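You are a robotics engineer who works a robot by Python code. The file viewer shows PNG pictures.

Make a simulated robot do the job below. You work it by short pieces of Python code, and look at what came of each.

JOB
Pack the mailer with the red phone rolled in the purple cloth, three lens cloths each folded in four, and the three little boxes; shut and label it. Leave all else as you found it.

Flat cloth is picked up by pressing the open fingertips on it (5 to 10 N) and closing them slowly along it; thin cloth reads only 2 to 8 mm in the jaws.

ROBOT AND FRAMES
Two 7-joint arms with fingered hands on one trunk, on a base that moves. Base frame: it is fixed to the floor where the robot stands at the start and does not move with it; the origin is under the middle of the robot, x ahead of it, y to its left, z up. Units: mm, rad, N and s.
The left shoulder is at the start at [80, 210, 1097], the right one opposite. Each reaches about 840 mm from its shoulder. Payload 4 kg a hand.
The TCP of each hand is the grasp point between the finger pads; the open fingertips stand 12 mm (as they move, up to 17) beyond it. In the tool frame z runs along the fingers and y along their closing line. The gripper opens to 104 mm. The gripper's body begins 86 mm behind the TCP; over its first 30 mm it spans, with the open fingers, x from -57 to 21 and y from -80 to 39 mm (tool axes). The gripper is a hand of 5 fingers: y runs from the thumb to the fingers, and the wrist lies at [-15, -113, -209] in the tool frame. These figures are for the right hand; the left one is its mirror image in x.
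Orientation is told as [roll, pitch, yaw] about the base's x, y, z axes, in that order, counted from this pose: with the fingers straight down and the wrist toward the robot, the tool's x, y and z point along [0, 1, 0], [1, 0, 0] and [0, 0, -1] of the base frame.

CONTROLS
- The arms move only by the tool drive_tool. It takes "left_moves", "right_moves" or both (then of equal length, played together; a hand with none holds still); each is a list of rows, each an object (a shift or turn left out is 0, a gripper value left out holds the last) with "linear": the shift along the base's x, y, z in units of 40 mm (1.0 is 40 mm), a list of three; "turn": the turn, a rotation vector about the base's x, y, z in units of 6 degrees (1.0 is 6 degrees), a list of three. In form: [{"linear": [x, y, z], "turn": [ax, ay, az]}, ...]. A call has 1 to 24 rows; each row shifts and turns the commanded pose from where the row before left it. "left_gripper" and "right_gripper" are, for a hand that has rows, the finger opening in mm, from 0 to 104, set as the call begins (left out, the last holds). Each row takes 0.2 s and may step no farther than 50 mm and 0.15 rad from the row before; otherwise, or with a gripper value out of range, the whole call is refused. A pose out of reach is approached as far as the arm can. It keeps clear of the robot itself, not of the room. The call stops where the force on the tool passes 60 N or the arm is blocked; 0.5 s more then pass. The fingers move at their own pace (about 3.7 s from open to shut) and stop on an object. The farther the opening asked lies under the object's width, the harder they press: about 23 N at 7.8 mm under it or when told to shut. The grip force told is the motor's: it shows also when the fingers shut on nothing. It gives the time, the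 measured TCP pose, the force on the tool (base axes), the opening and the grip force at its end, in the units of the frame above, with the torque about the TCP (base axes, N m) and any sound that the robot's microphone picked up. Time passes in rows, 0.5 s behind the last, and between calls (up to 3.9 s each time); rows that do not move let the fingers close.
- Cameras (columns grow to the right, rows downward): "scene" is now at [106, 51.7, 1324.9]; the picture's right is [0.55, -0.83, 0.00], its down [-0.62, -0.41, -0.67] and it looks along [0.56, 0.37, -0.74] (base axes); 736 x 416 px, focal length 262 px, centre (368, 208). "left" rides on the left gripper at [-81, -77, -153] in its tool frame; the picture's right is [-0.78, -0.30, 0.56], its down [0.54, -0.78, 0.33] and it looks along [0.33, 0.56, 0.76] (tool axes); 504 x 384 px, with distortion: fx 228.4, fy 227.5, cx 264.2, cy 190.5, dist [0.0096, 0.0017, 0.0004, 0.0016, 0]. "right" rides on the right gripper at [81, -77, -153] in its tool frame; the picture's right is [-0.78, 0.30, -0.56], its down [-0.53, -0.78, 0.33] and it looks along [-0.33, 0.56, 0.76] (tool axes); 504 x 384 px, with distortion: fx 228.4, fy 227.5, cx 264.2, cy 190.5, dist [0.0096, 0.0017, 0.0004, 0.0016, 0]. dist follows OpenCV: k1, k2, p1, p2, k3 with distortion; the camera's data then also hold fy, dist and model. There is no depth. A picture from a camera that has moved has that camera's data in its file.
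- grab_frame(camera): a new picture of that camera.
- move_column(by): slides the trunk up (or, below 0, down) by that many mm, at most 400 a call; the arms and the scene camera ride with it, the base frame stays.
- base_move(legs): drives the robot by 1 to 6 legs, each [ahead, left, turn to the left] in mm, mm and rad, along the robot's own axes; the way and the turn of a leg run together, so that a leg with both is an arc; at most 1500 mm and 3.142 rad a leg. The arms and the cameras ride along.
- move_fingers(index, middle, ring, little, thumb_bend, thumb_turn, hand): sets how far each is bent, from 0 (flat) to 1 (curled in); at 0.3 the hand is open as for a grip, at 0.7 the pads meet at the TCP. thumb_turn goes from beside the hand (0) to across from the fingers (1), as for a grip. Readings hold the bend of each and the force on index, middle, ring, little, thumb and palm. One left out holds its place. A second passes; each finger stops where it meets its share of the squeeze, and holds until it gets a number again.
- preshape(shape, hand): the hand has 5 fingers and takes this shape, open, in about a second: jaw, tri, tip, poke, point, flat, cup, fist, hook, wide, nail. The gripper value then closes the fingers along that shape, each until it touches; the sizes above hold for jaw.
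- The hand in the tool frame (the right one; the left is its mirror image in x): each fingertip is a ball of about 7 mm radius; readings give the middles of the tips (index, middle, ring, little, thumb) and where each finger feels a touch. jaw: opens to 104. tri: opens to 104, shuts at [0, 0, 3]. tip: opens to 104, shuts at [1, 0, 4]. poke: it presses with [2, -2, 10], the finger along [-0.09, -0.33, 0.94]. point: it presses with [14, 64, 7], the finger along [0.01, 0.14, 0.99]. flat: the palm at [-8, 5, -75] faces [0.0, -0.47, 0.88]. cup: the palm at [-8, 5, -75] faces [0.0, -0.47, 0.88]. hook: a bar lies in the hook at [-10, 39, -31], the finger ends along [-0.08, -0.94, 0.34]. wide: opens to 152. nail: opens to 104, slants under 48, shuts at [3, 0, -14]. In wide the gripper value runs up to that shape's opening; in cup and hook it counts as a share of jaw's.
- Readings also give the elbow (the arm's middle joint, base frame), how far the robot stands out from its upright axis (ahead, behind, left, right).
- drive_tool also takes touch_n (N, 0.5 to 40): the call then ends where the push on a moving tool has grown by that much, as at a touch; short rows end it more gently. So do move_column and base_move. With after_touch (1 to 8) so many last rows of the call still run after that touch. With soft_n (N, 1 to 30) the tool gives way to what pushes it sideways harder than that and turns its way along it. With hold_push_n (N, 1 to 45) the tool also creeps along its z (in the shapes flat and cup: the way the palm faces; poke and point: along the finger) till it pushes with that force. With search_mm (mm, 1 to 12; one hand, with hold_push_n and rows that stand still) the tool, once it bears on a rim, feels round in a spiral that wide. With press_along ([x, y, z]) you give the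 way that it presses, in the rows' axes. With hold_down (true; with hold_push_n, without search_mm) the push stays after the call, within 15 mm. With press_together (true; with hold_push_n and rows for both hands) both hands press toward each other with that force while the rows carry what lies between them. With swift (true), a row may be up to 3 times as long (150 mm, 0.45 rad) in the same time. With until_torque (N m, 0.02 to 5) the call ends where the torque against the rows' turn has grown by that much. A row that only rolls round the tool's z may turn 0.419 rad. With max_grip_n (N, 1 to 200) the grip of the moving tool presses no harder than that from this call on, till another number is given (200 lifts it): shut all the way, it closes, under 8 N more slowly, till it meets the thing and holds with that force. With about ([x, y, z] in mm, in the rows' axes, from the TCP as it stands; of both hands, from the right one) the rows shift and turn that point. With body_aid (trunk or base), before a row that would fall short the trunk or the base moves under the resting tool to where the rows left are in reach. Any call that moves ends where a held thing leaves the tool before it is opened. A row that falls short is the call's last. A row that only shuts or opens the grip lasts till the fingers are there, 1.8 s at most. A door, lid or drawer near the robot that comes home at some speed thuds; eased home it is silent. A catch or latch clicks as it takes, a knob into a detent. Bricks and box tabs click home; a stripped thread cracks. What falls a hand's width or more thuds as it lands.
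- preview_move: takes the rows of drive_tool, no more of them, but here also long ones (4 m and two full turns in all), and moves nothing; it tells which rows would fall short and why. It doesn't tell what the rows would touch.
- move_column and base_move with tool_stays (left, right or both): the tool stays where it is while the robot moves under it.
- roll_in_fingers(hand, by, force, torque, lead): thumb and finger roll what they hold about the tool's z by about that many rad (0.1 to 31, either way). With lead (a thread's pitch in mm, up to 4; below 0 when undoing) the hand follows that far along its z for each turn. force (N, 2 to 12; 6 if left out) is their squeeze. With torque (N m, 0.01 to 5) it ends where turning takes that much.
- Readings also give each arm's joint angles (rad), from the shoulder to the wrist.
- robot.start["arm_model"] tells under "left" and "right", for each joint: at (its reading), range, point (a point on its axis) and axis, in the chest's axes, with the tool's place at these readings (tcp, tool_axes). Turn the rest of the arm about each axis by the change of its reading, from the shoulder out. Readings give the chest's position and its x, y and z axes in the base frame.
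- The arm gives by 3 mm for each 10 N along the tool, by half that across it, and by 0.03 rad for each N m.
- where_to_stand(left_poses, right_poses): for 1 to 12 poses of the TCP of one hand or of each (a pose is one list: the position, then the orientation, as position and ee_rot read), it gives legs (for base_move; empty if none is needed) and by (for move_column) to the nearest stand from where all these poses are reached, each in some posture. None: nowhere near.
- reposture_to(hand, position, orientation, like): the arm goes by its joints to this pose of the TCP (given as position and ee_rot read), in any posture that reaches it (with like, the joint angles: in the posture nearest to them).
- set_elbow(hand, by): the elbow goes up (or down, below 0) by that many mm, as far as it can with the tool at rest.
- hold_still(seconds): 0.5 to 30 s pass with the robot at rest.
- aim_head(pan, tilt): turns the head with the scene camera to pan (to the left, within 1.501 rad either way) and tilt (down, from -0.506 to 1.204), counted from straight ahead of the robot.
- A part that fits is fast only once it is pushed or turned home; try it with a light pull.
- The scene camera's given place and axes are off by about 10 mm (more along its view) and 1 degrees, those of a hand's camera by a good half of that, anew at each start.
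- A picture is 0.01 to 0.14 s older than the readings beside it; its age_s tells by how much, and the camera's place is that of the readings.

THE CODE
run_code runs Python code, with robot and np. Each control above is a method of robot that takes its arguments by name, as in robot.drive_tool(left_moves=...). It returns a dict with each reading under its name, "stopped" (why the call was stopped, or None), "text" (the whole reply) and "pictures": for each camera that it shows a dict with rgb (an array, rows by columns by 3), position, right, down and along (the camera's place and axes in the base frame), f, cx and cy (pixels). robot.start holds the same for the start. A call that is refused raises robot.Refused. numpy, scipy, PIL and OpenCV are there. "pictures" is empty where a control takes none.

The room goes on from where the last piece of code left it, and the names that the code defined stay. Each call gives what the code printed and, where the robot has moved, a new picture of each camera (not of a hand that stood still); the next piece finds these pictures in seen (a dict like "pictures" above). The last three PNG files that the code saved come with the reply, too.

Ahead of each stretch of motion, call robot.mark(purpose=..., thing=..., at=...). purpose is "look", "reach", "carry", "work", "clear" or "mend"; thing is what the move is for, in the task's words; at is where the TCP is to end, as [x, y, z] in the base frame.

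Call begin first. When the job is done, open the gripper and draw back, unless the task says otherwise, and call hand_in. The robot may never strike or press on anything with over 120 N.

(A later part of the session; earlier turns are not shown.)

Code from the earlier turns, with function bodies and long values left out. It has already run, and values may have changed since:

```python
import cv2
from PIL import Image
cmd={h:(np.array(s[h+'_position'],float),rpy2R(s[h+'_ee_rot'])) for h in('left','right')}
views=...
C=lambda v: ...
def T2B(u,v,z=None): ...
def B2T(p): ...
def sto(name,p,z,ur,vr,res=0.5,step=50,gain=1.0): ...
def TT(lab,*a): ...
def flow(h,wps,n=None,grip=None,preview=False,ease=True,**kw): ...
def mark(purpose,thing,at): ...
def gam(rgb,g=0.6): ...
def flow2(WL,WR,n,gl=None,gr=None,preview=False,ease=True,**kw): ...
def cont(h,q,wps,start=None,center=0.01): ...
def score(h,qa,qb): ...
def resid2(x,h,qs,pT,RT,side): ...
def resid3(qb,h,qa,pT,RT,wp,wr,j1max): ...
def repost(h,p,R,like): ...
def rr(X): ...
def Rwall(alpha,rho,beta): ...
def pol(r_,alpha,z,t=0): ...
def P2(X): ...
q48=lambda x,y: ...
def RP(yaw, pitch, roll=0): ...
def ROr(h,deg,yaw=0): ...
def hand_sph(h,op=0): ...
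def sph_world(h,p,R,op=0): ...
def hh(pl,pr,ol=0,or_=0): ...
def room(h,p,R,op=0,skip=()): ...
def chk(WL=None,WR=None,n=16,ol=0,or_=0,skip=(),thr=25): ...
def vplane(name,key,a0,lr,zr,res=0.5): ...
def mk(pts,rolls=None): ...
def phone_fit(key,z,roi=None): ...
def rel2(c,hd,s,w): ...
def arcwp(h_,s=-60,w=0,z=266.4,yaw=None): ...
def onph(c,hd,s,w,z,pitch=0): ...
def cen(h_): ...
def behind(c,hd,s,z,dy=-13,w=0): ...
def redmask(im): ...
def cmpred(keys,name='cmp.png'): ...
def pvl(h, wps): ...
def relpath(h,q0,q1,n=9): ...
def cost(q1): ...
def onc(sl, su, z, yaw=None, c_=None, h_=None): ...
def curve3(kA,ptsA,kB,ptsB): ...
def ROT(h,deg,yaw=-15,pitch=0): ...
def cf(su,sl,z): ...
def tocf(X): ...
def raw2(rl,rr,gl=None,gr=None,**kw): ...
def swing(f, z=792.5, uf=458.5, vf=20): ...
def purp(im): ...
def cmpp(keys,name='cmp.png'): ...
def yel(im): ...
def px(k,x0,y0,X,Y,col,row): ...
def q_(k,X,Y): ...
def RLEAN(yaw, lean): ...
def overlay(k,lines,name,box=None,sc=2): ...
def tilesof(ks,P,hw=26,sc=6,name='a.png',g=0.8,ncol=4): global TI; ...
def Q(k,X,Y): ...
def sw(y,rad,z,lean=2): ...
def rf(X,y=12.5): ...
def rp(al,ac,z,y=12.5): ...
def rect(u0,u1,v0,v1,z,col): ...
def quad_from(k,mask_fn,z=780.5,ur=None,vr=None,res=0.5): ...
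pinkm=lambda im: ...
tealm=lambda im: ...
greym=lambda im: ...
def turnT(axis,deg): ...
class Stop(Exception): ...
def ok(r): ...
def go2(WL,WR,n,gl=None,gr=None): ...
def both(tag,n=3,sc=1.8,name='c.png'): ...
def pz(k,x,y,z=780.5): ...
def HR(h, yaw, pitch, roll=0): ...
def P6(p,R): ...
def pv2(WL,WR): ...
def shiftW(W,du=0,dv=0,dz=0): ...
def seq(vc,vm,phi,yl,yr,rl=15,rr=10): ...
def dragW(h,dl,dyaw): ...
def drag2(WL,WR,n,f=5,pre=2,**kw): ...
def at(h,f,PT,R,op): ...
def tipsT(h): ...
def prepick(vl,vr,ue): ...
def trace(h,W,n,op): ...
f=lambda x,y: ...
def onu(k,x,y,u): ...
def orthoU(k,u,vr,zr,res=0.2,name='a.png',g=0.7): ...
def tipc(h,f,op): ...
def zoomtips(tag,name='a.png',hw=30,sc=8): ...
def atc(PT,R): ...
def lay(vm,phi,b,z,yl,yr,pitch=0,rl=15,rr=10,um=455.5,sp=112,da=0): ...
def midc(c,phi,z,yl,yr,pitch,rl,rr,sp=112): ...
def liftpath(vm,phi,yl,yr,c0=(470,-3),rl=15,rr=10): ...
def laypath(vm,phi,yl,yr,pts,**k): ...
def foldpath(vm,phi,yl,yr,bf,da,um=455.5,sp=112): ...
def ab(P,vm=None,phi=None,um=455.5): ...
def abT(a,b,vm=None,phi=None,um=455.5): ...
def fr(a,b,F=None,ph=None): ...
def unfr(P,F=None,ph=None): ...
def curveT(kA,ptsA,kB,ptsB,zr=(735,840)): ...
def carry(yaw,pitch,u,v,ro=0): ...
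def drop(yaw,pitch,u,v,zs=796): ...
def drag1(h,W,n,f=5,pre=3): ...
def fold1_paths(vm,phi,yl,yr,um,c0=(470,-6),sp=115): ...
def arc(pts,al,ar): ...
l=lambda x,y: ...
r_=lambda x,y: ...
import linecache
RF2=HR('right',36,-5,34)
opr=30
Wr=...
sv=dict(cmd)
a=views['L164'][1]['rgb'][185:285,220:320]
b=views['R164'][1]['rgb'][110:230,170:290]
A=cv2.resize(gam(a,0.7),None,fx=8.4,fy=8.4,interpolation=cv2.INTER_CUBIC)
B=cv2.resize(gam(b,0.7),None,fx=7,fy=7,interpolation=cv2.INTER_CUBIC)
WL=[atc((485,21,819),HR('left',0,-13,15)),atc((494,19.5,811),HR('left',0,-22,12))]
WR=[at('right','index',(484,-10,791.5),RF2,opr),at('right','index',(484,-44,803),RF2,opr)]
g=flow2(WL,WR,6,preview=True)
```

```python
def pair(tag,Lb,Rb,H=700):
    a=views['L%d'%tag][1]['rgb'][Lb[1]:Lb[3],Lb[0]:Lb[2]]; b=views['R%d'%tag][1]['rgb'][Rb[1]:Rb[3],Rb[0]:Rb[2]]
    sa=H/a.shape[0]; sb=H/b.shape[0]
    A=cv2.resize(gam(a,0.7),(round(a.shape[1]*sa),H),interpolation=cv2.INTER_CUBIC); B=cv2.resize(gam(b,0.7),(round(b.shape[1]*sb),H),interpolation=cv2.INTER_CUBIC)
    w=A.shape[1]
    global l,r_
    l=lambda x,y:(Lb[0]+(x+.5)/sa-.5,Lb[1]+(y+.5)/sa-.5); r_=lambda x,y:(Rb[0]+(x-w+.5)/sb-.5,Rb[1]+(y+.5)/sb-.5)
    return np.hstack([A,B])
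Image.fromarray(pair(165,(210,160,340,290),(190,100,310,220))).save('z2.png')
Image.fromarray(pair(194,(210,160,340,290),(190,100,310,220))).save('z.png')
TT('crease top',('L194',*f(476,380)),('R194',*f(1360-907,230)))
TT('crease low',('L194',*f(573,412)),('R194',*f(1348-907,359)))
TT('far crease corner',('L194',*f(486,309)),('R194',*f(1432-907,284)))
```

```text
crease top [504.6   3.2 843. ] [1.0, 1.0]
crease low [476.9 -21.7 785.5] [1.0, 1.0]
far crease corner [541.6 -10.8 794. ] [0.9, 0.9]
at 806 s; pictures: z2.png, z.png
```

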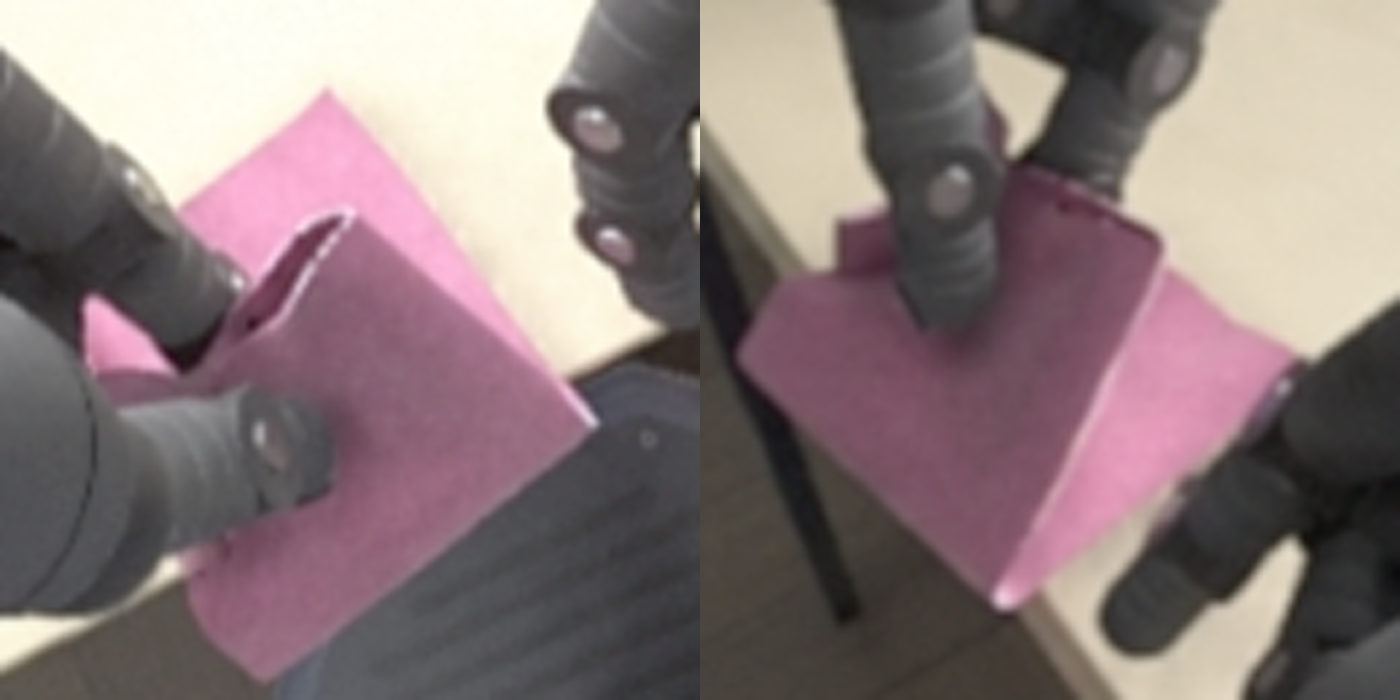

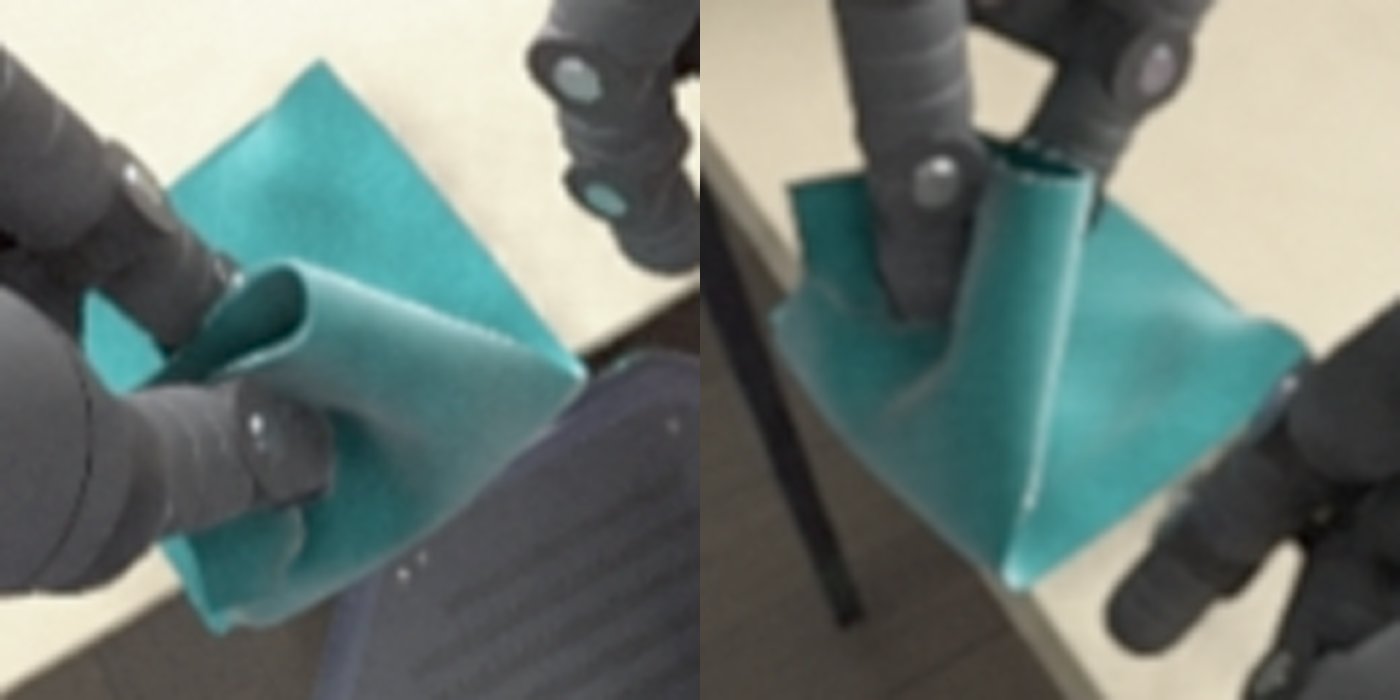

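```python
W0=[atc((499,12,812),HR('left',6,-22,12))]
W1=[at('left','thumb',(495,12,812),HR('left',8,-14,11),24),at('left','thumb',(497,12,809),HR('left',9,-4,10),44)]
W2=[at('left','thumb',(503,12,802),HR('left',10,3,8),44),at('left','thumb',(506,13,793),HR('left',10,10,6),44)]
chk(W0+W1+W2,None,14,30,opr); g=flow('left',W0+W1+W2,14,preview=True)
if g:
    r=ok(flow('left',W0,3))
    both(195)
    TT('x',('L195',*f(476,380)),('R195',*f(1360-907,230)))
```

```text
hand-hand min (7, 25, 25) row 13 | tcp dist [85, 80, 84, 90, 96, 99, 102, 103]
   left {'table': ((6, 4), 14)}
   right {'table': ((3, 2), 0)}
14 rows, max step 6 mm 0.055 rad: every row is in reach
t 809.8 stopped: None
left pos [496.2, 68.5, 815.9] rot [-0.223, 0.372, 0.134] F [0.1, -0.9, -1.0] T [-0.05, -0.04, 0.2] open 0.0 grip 12.5 ff [0.0, 0.0, 0.1, 0.0, 0.0, 0.0] elb [215.0, 308.0, 1038.0]
  > left joints allow a turn about the tool's z of: [3.665, -2.443]
   T: [500.7  13.6 815.9] q [-0.274, -0.094, -0.496, 1.609, -0.124, -1.197, 0.918]
x [507.5  -0.9 845.2] [5.4, 5.4]
at 810 s; pictures: scene, left, c.png
```

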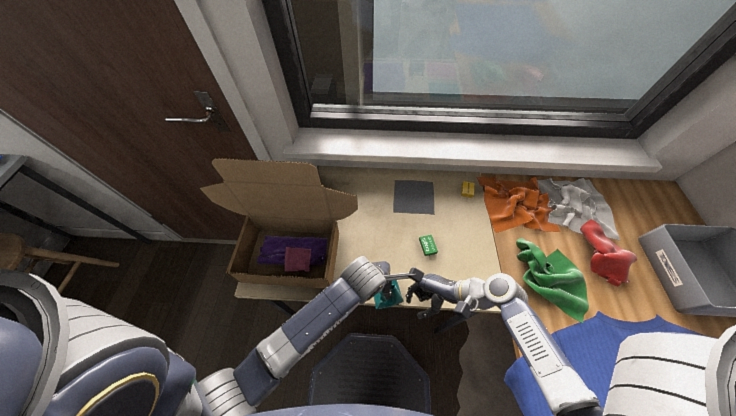

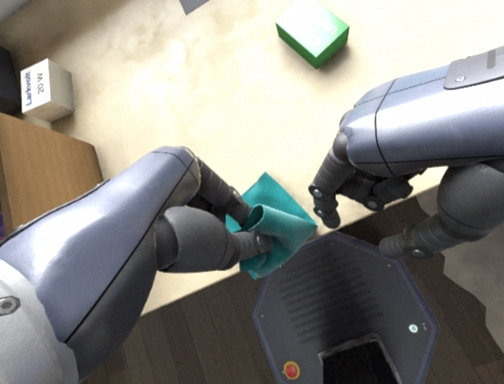

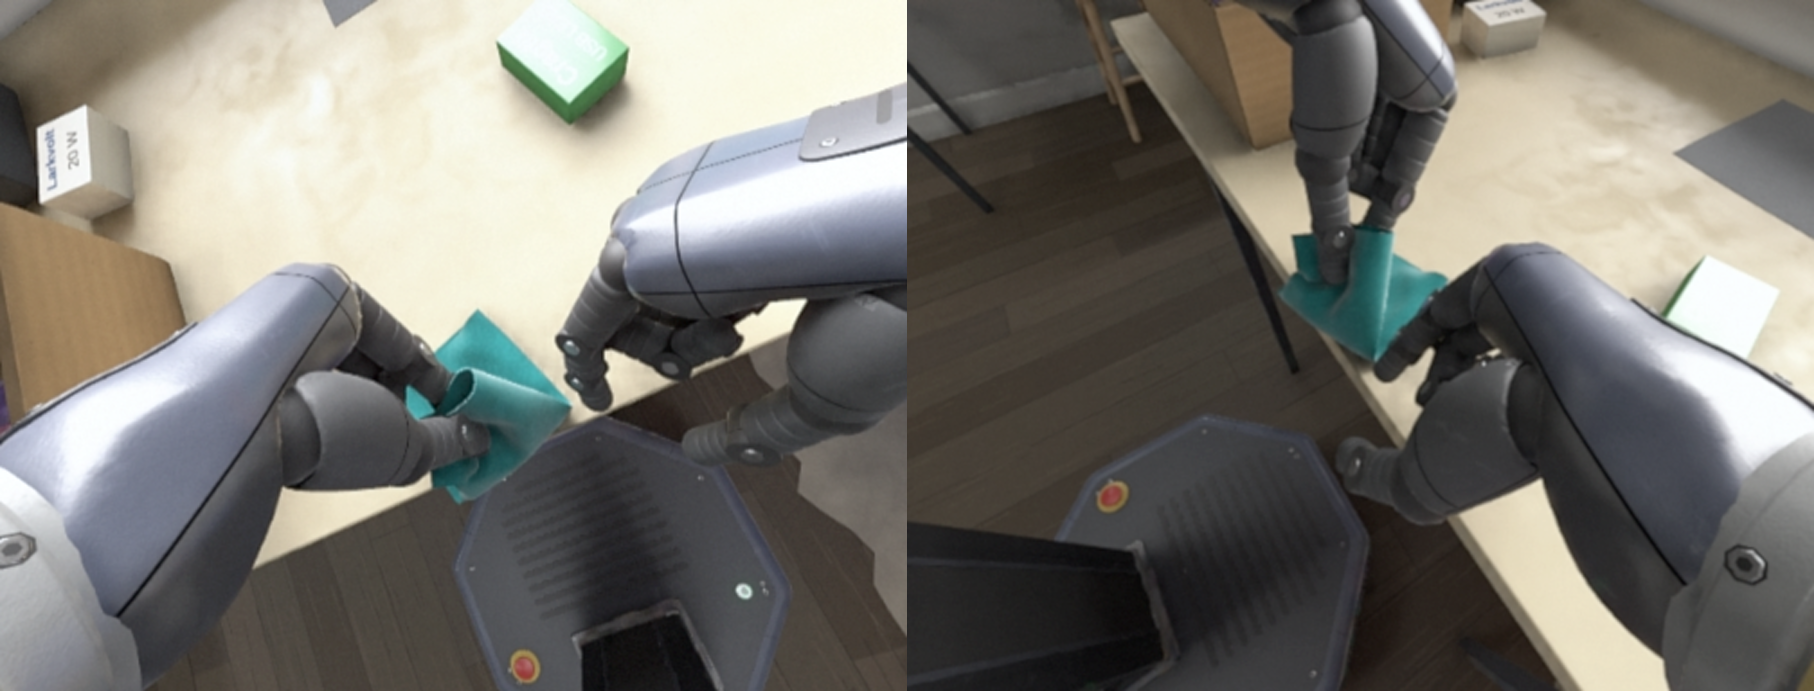

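```python
TT('crease top',('L195',*f(468,370)),('R195',*f(1390-907,232)))
TT('crease low',('L195',*f(571,406)),('R195',*f(1377-907,361)))
TT('far crease corner',('L195',*f(478,310)),('R195',*f(1444-907,277)))
W1=[at('left','thumb',(495,12,812),HR('left',6,-14,13),24),at('left','thumb',(498,11,809),HR('left',5,-4,13),44)]
W2=[at('left','thumb',(505,11,802),HR('left',4,3,12),44),at('left','thumb',(509,11,793),HR('left',4,10,10),44)]
chk(W1+W2,None,14,30,opr); g=flow('left',W1+W2,14,preview=True)
if g:
    mark('work','teal lens cloth',W2[-1][0])
    r=ok(flow('left',W1,8,grip=44,ease=False))
    print(tipsT('left')); both(196); sto('a.png',C('R196'),786,(420,620),(-60,120),0.25,20)
```

```text
crease top [518.2  -0.2 837.3] [0.3, 0.3]
crease low [489.3 -31.1 785.9] [1.1, 1.1]
far crease corner [552.8  -8.1 789.9] [0.7, 0.7]
hand-hand min (18, 25, 25) row 13 | tcp dist [80, 84, 88, 92, 96, 99, 101, 102]
   left {'table': ((6, 4), 14)}
   right {'table': ((3, 2), 0)}
14 rows, max step 5 mm 0.044 rad: every row is in reach
t 811.8 stopped: None
left pos [522.7, 72.1, 810.3] rot [-0.227, 0.065, 0.182] F [-0.4, 0.4, 0.6] T [0.01, 0.06, -0.06] open 45.6 grip 0.1 ff [0.0, 0.0, 0.0, 0.0, 0.0, 0.1] elb [189.0, 315.0, 1044.0]
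  > left joints allow a turn about the tool's z of: [3.84, -2.094]
   T: [527.5  14.3 810.3] q [-0.307, -0.19, -0.538, 1.583, -0.52, -0.934, 1.173]
(array([556.7,  15.6, 804.4]), array([496.3,  11.7, 809.6]))
at 812 s; pictures: scene, left, c.png, a.png
```

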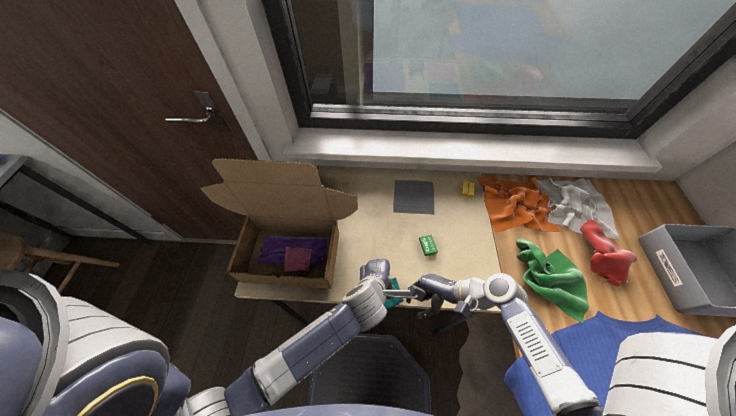

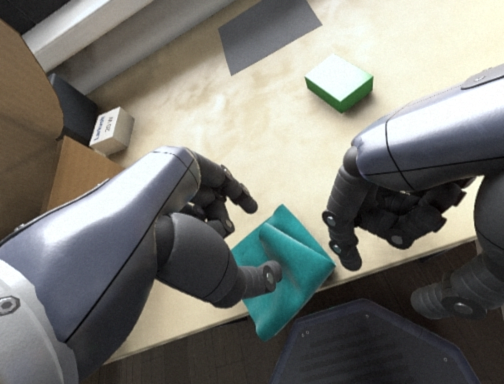

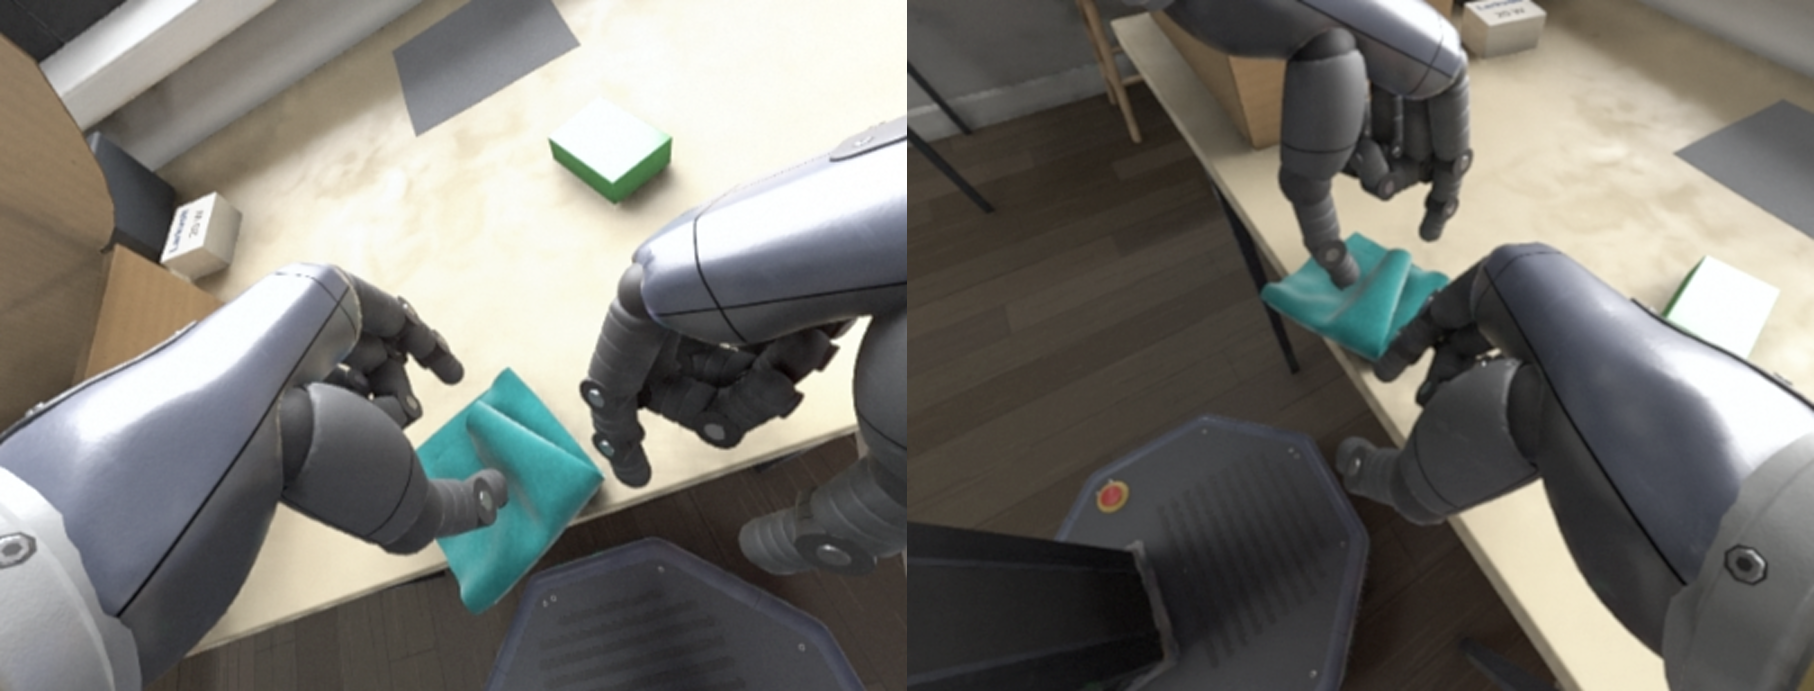

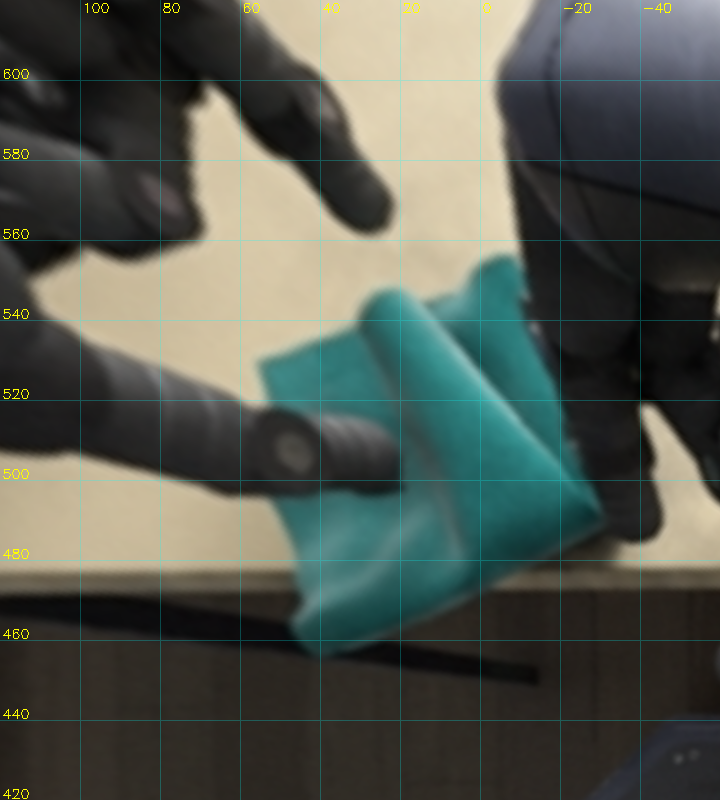

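```python
both(197,n=5)
Image.fromarray(pair(197,(215,195,350,345),(185,115,315,210),H=700)).save('z.png')
sto('a.png',C('L197'),786,(440,580),(-50,90),0.2,20)
```

```text
at 812 s; pictures: c.png, z.png, a.png
```

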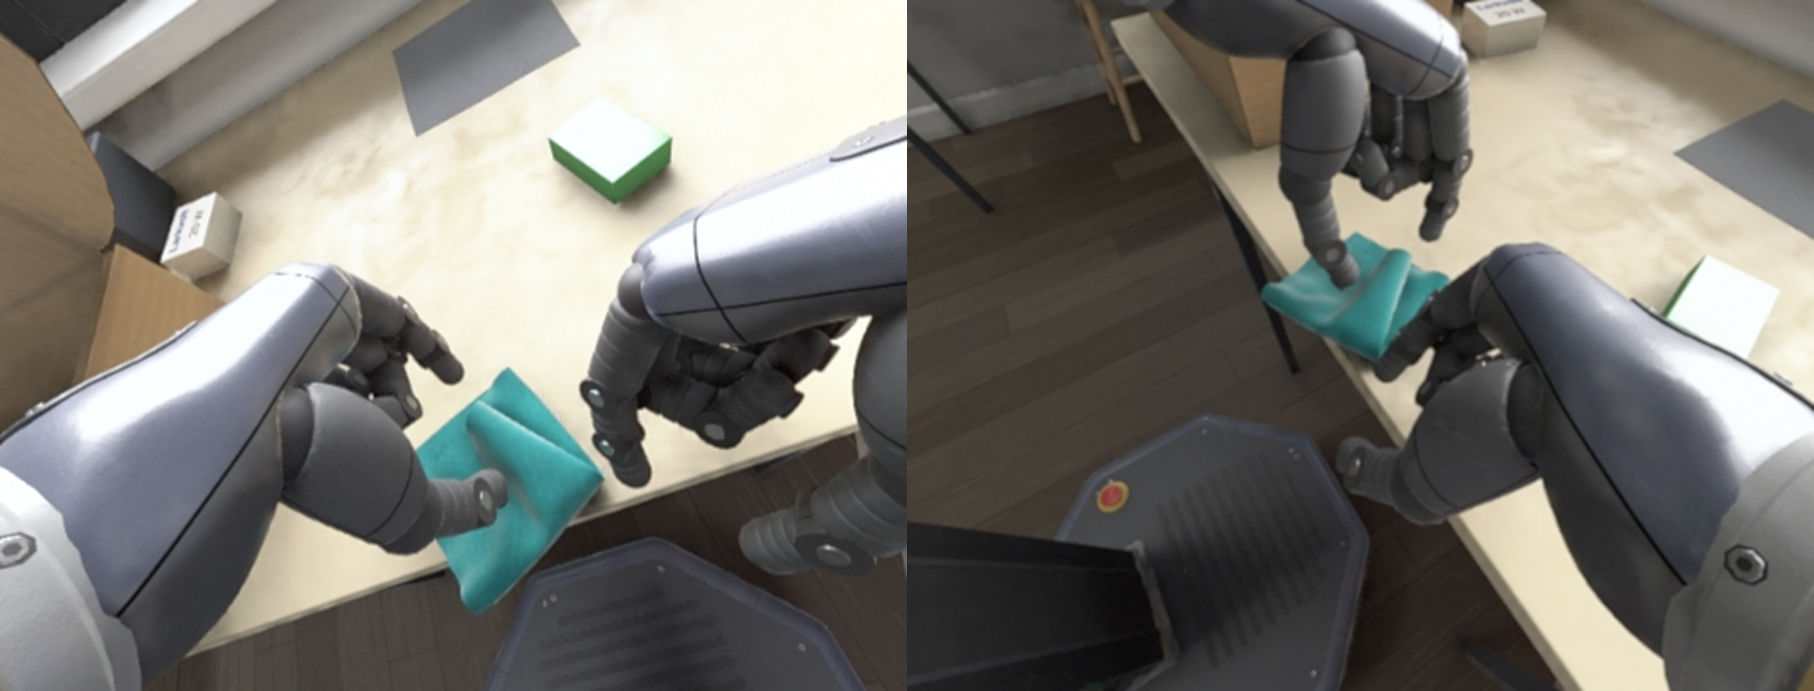

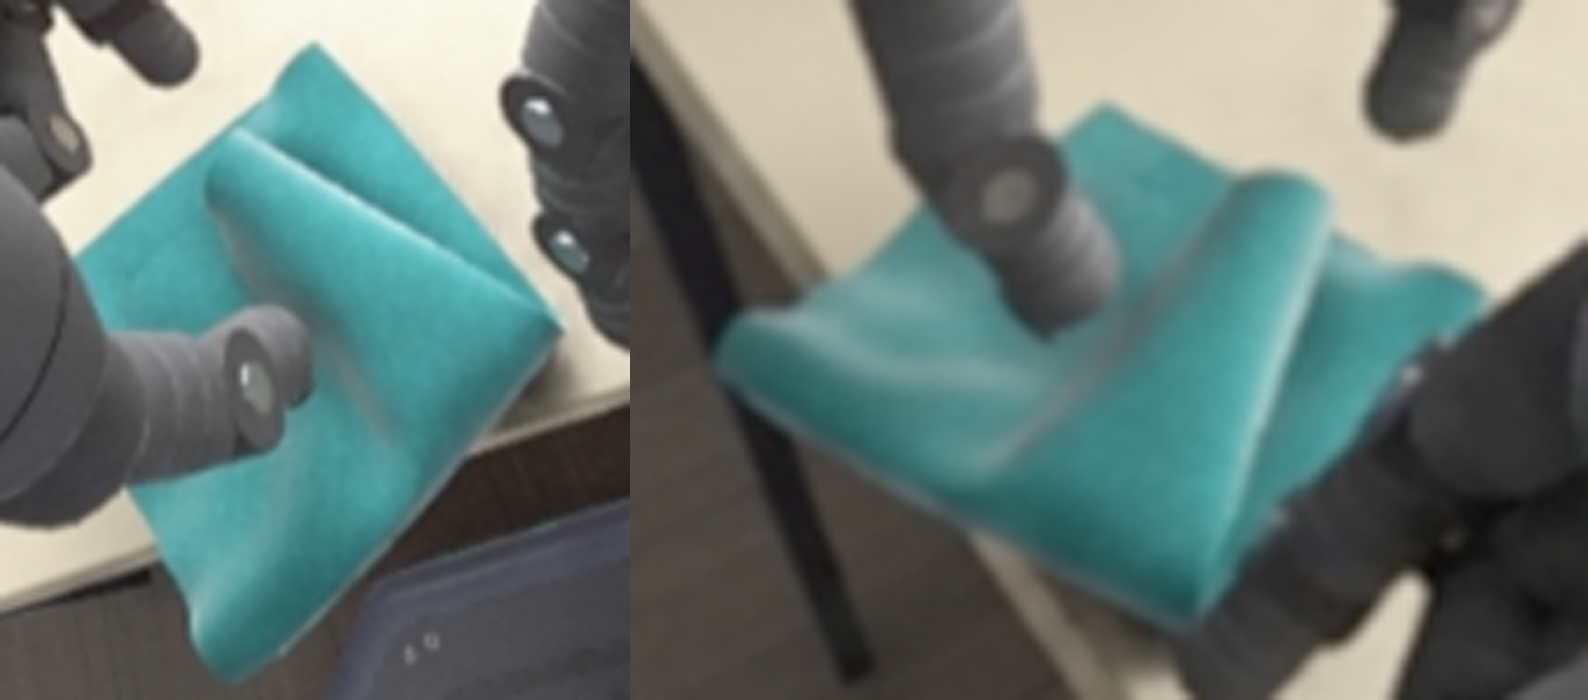

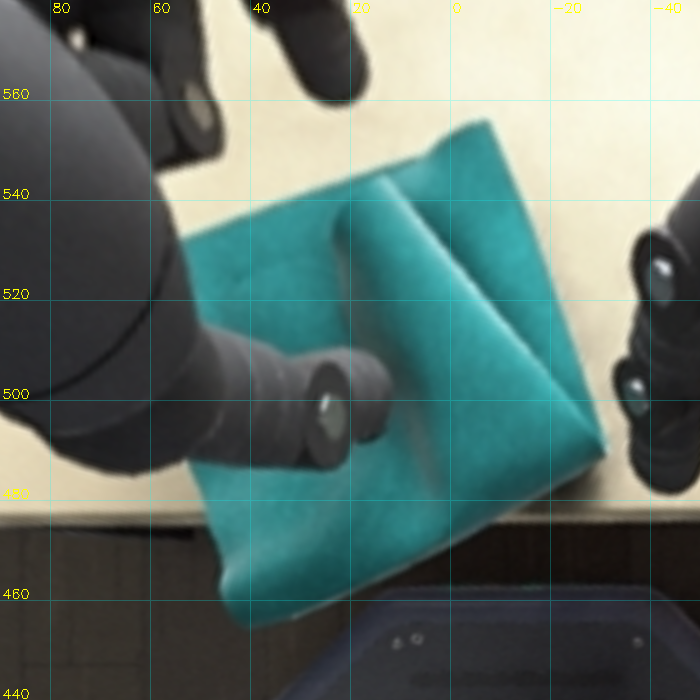

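```python
TT('tube far top',('L197',*l(228,140)),('R197',*r_(1290,173)))
TT('free far corner',('L197',*l(70,255)),('R197',*r_(1108,100)))
TT('fold left end',('L197',*l(225,680)),('R197',*r_(718,365)))
TT('crease low',('L197',*l(565,328)),('R197',*r_(1190,630)))
TT('valley',('L197',*l(395,445)),('R197',*r_(990,468)))
print(tipsT('left'))
```

```text
tube far top [533.2   9.8 808.9] [0.9, 0.9]
free far corner [531.   54.2 787.2] [1.4, 1.4]
fold left end [456.   41.8 785.2] [0.9, 0.9]
crease low [489.4 -31.5 786.6] [0.2, 0.2]
valley [479.8   1.7 790.3] [0.4, 0.4]
(array([556.7,  15.6, 804.4]), array([496.3,  11.7, 809.6]))
at 812 s; pictures: none, as the robot has not moved
```

```python
op=20
W=[at('left','thumb',(497,13,816),HR('left',4,8,13),36),at('left','thumb',(494,15,816),HR('left',2,9,13),op),at('left','thumb',(495,16,801),HR('left',-4,6,13),op),at('left','thumb',(496,15,792),HR('left',-16,1.5,12),op)]
for w in W: print(B2T(w[0]+w[1]@tipc('left','index',op)))
chk(W,None,12,op,opr); g=flow('left',W,10,preview=True)
if g:
    mark('work','teal lens cloth',W[-1][0])
    r=ok(flow('left',W,10,grip=op))
    print(tipsT('left')); both(198); Image.fromarray(pair(198,(205,170,340,320),(185,115,315,210),H=700)).save('z.png')
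    sto('a.png',C('L198'),786,(440,580),(-50,90),0.2,20)
```

```text
[539.4  16.7 821.4]
[528.5  16.8 821. ]
[529.7  13.8 804.2]
[529.4   5.  792.5]
hand-hand min (20, 25, 25) row 4 | tcp dist [95, 96, 95, 88, 88, 87, 85]
   left {'table': ((3, 1), 11)}
   right {'table': ((3, 2), 0)}
10 rows, max step 13 mm 0.070 rad: every row is in reach
t 814.4 stopped: None
left pos [509.3, 68.0, 796.2] rot [-0.211, -0.026, -0.162] F [0.2, 0.4, 0.5] T [0.01, 0.04, -0.14] open 20.2 grip 0.0 ff [0.0, 0.0, 0.1, 0.1, 0.0, 0.0] elb [171.0, 331.0, 1050.0]
  > left joints allow a turn about the tool's z of: [3.316, -2.443]
   T: [513.7  11.7 796.2] q [-0.476, -0.264, -0.312, 1.571, -0.36, -0.654, 0.754]
(array([529.4,   6. , 792.9]), array([496. ,  16.2, 792.5]))
at 814 s; pictures: scene, left, c.png, z.png, a.png
```

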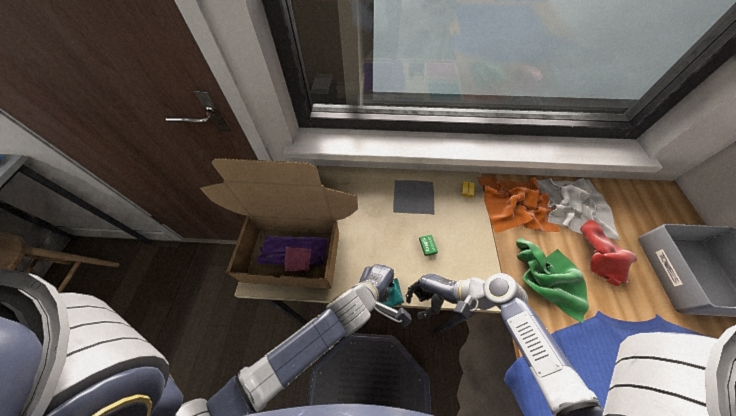

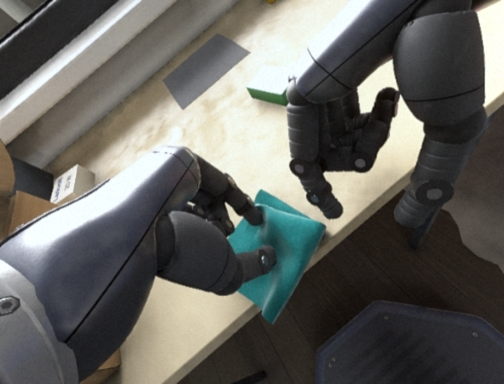

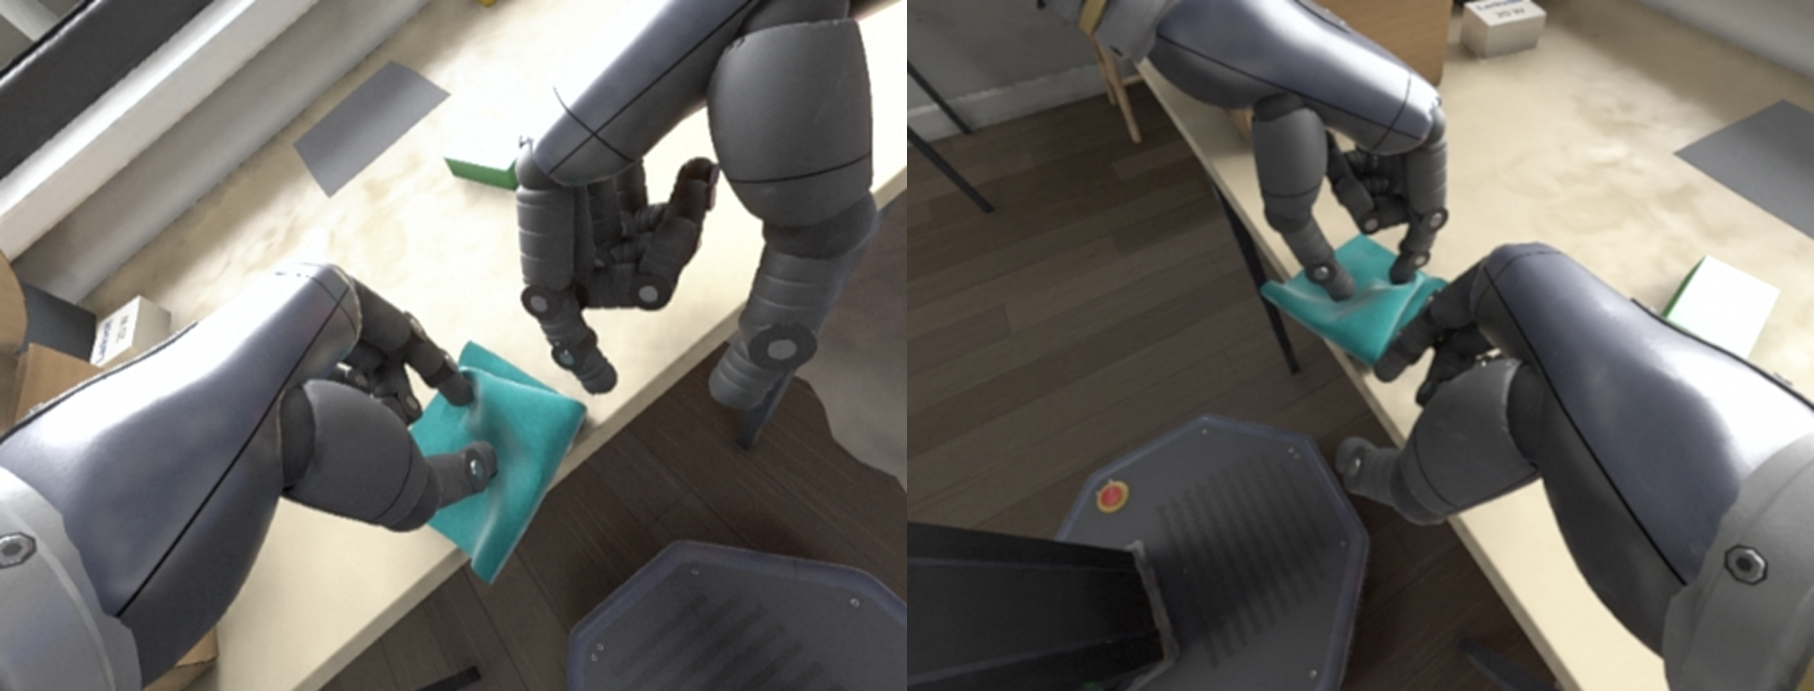

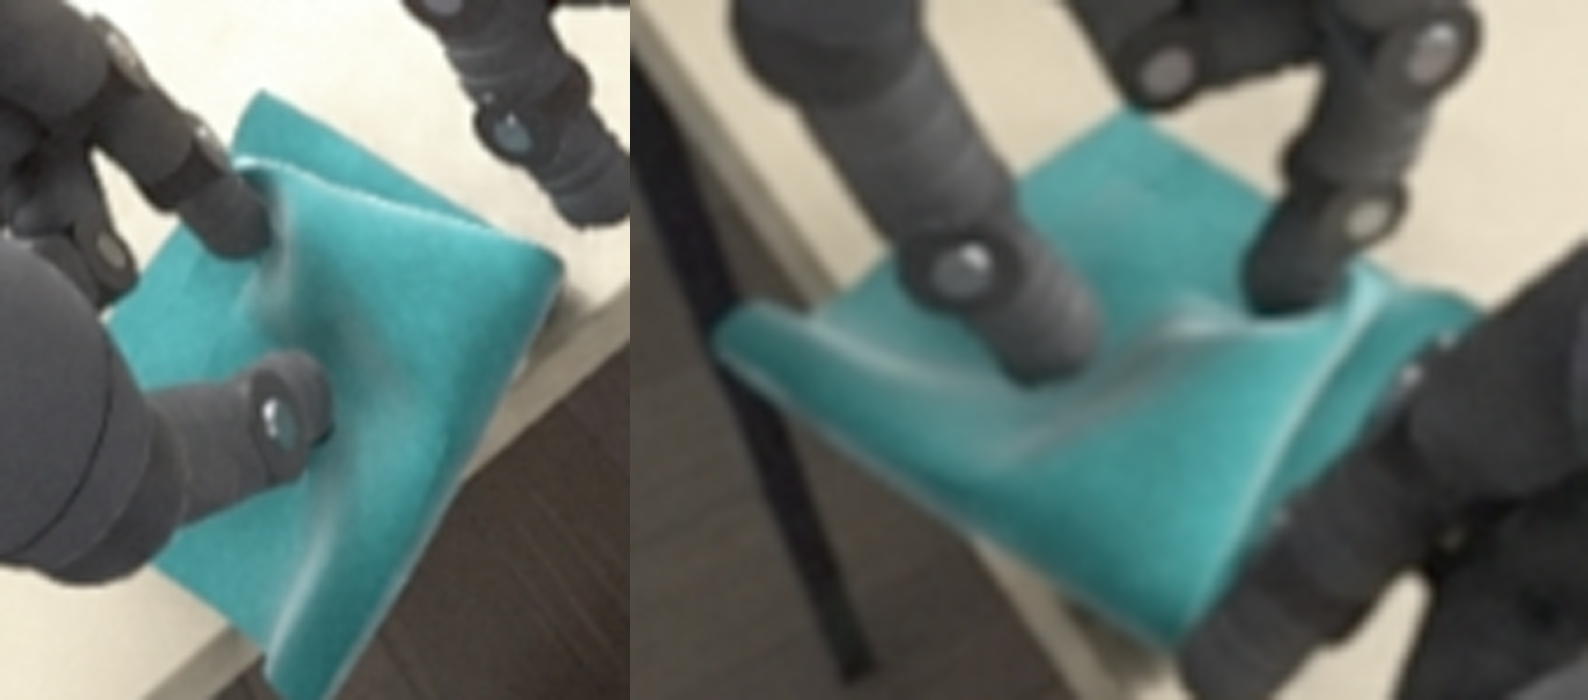

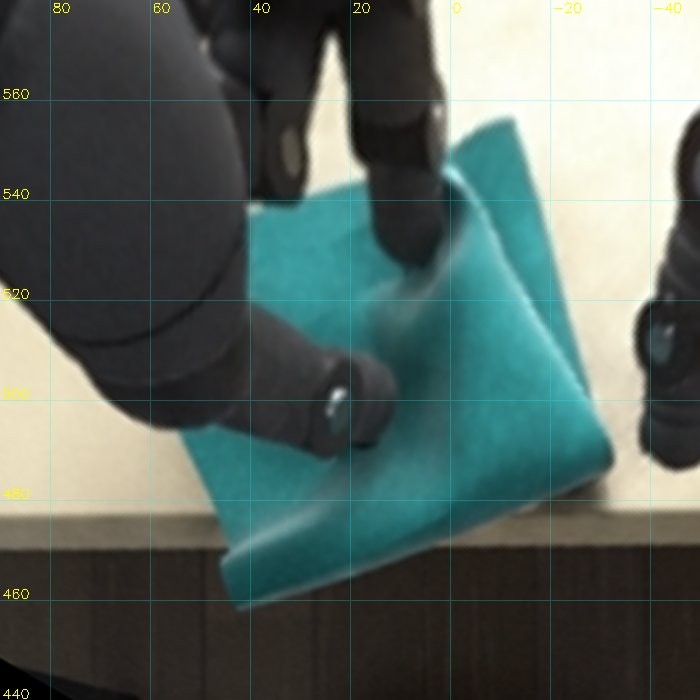

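```python
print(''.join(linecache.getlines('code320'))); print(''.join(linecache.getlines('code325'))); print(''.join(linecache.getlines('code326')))
W=[at('left','thumb',(495.5,15.5,791.2),HR('left',-17,1.0,12),op),at('left','thumb',(487,19,791.2),HR('left',-37,1.0,12),op)]
for w in W: print(B2T(w[0]+w[1]@tipc('left','index',op)))
chk(W,None,8,op,opr); g=flow('left',W,7,preview=True)
if g:
    mark('work','teal lens cloth',W[-1][0])
    r=ok(flow('left',W,7))
    print(tipsT('left')); both(199)
    sto('a.png',C('R199'),786,(440,580),(-50,90),0.2,20)
```

```text
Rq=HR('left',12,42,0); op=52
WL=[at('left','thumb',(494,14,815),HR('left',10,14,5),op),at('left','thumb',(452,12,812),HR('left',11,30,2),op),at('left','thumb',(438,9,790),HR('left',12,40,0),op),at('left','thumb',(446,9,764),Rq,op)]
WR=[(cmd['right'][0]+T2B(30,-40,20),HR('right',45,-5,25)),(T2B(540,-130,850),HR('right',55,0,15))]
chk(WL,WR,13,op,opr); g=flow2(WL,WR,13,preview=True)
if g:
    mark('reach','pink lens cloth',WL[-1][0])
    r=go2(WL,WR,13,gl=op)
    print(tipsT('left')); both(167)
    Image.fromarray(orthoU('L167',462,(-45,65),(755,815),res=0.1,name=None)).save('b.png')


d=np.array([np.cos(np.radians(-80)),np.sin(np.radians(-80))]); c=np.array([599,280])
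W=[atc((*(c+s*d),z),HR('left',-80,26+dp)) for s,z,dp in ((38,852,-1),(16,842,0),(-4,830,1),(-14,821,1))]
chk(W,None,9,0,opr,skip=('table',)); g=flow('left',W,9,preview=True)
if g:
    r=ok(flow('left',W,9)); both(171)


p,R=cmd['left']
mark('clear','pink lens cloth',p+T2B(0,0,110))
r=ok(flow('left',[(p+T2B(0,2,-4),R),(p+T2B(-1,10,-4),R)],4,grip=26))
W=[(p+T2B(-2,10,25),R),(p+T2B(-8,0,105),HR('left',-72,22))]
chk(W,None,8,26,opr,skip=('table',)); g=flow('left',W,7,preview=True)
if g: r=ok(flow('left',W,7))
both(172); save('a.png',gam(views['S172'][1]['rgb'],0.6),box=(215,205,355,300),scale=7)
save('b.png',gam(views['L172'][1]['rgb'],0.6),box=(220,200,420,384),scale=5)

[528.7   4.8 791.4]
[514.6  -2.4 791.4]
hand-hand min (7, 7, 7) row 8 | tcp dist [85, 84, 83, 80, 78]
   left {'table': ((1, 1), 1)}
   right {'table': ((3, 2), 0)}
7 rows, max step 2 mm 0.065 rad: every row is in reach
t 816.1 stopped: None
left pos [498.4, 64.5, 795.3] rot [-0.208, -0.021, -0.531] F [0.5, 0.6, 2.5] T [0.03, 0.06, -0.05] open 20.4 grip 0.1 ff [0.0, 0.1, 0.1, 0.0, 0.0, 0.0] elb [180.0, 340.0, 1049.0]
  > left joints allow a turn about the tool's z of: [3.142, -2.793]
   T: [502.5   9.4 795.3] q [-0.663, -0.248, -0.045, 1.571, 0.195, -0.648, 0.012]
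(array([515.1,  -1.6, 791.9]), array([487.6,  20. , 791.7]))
at 816 s; pictures: scene, left, c.png, a.png
```

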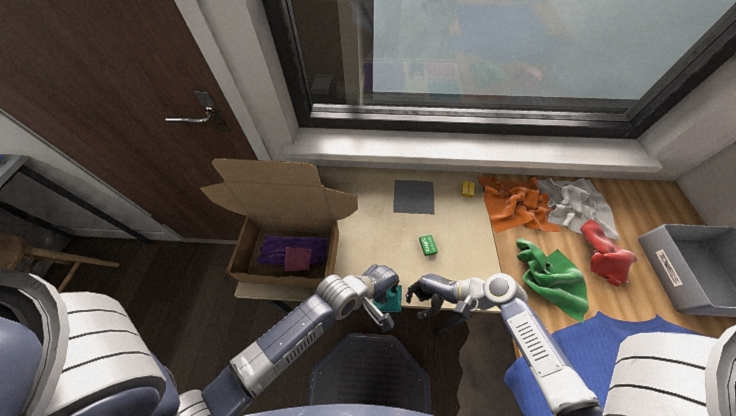

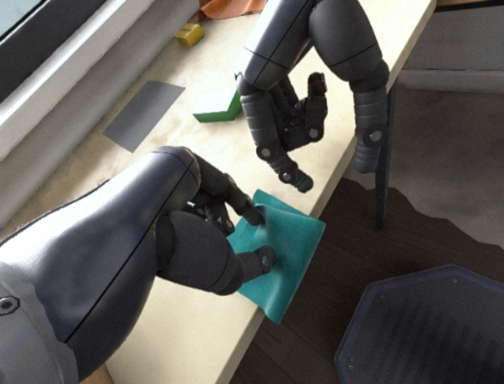

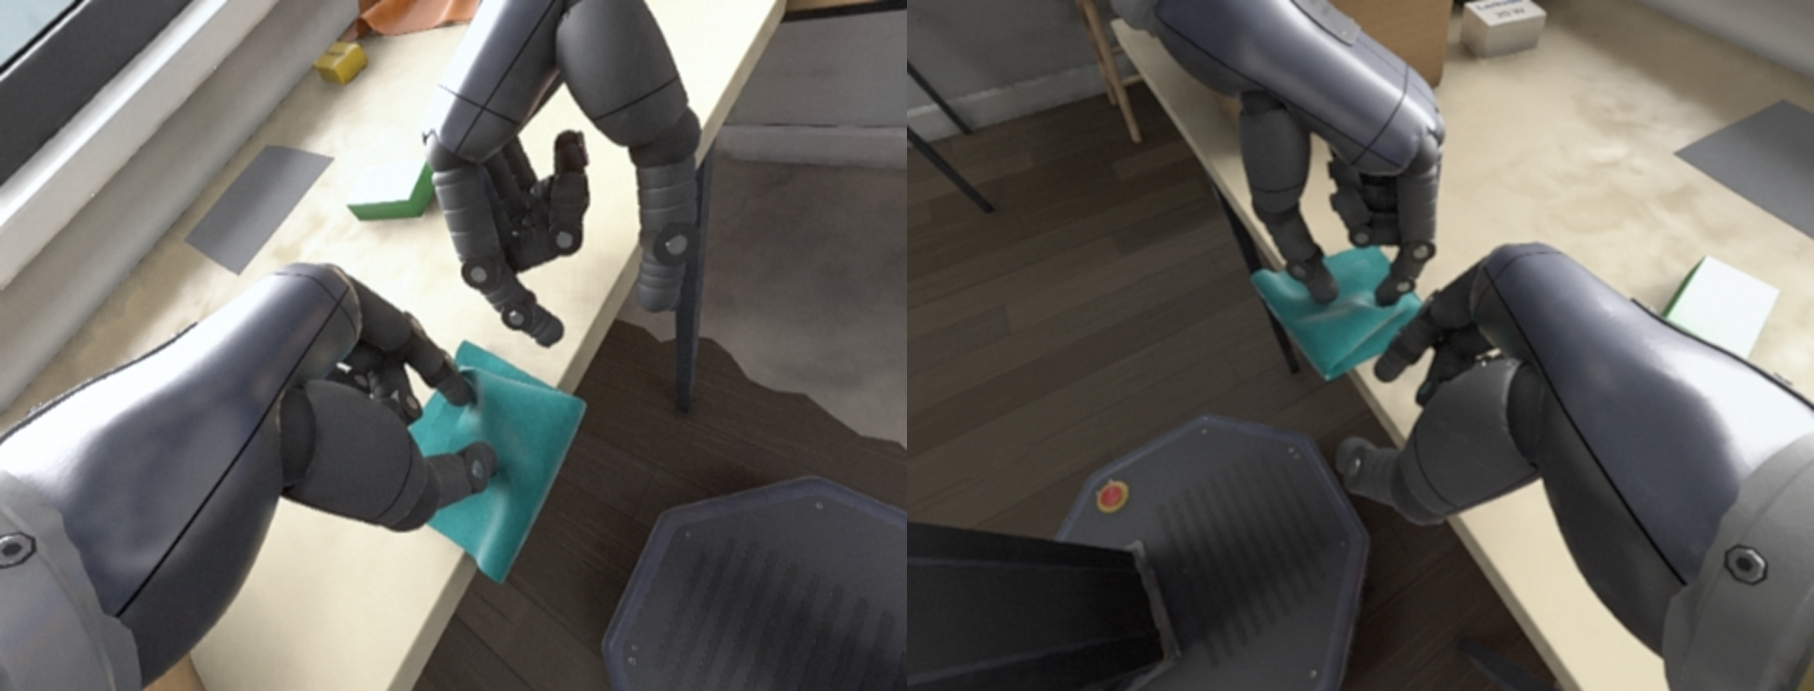

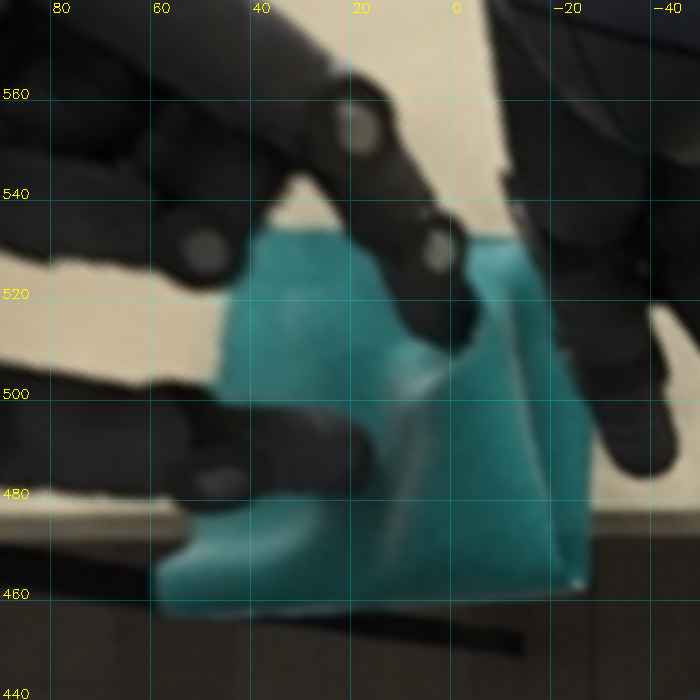

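```python
Rq=HR('left',12,42,0); op=52; vq=14
WL=[at('left','thumb',(486,20,806),HR('left',-35,4,12),24),at('left','thumb',(470,19,819),HR('left',-24,16,9),34),at('left','thumb',(442,16,812),HR('left',-5,30,3),op),at('left','thumb',(434,12,788),HR('left',8,40,0),op),at('left','thumb',(445,11,763),Rq,op)]
WR=[(cmd['right'][0]+T2B(25,-30,25),HR('right',38,-5,27)),(T2B(560,-100,865),HR('right',38,-2,16)),(T2B(640,-85,870),HR('right',35,0,10))]
chk(WL,WR,15,op,opr); g=flow2(WL,WR,15,preview=True)
if g:
    mark('reach','teal lens cloth',WL[-1][0])
    r=go2(WL,WR,15,gl=op,gr=44)
    print(tipsT('left')); both(200)
    Image.fromarray(orthoU('L200',462,(-45,65),(755,815),res=0.1,name=None)).save('b.png')
```

```text
hand-hand min (7, 7, 7) row 0 | tcp dist [78, 92, 103, 115, 138, 163, 190, 213]
   left {'table': ((2, 1), 0)}
   right {'table': ((3, 2), 0)}
max step 16 mm 0.088 rad: every row is in reach
t 820.1 stopped: None
left pos [462.9, 67.7, 788.5] rot [0.0, -0.738, 0.319] F [0.3, -0.4, -0.8] T [0.18, -0.34, 0.16] open 51.1 grip 0.0 ff [0.0, 0.0, 0.0, 0.1, 0.1, 0.0] elb [156.0, 225.0, 1061.0]
right pos [647.7, -14.7, 867.9] rot [0.178, 0.002, 0.721] F [-1.0, -0.3, 2.1] T [-0.27, 0.08, -0.02] open 43.6 grip 0.1 ff [0.0, 0.0, 0.0, 0.1, 0.1, 0.1] elb [302.0, -185.0, 1041.0]
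  > left joints allow a turn about the tool's z of: [1.396, -0.175]
  > right joints allow a turn about the tool's z of: [3.84, -0.175]
   left T: [467.5  16.5 788.5] q [0.621, -0.414, -1.539, 0.738, -2.035, -1.426, 2.318]
   right T: [642.2 -85.7 867.9] q [-1.721, -0.194, 1.658, 1.593, 0.682, -1.145, -0.578]
(array([494. ,  22. , 807.4]), array([445. ,  12. , 763.4]))
at 820 s; pictures: scene, right, left, c.png, b.png
```

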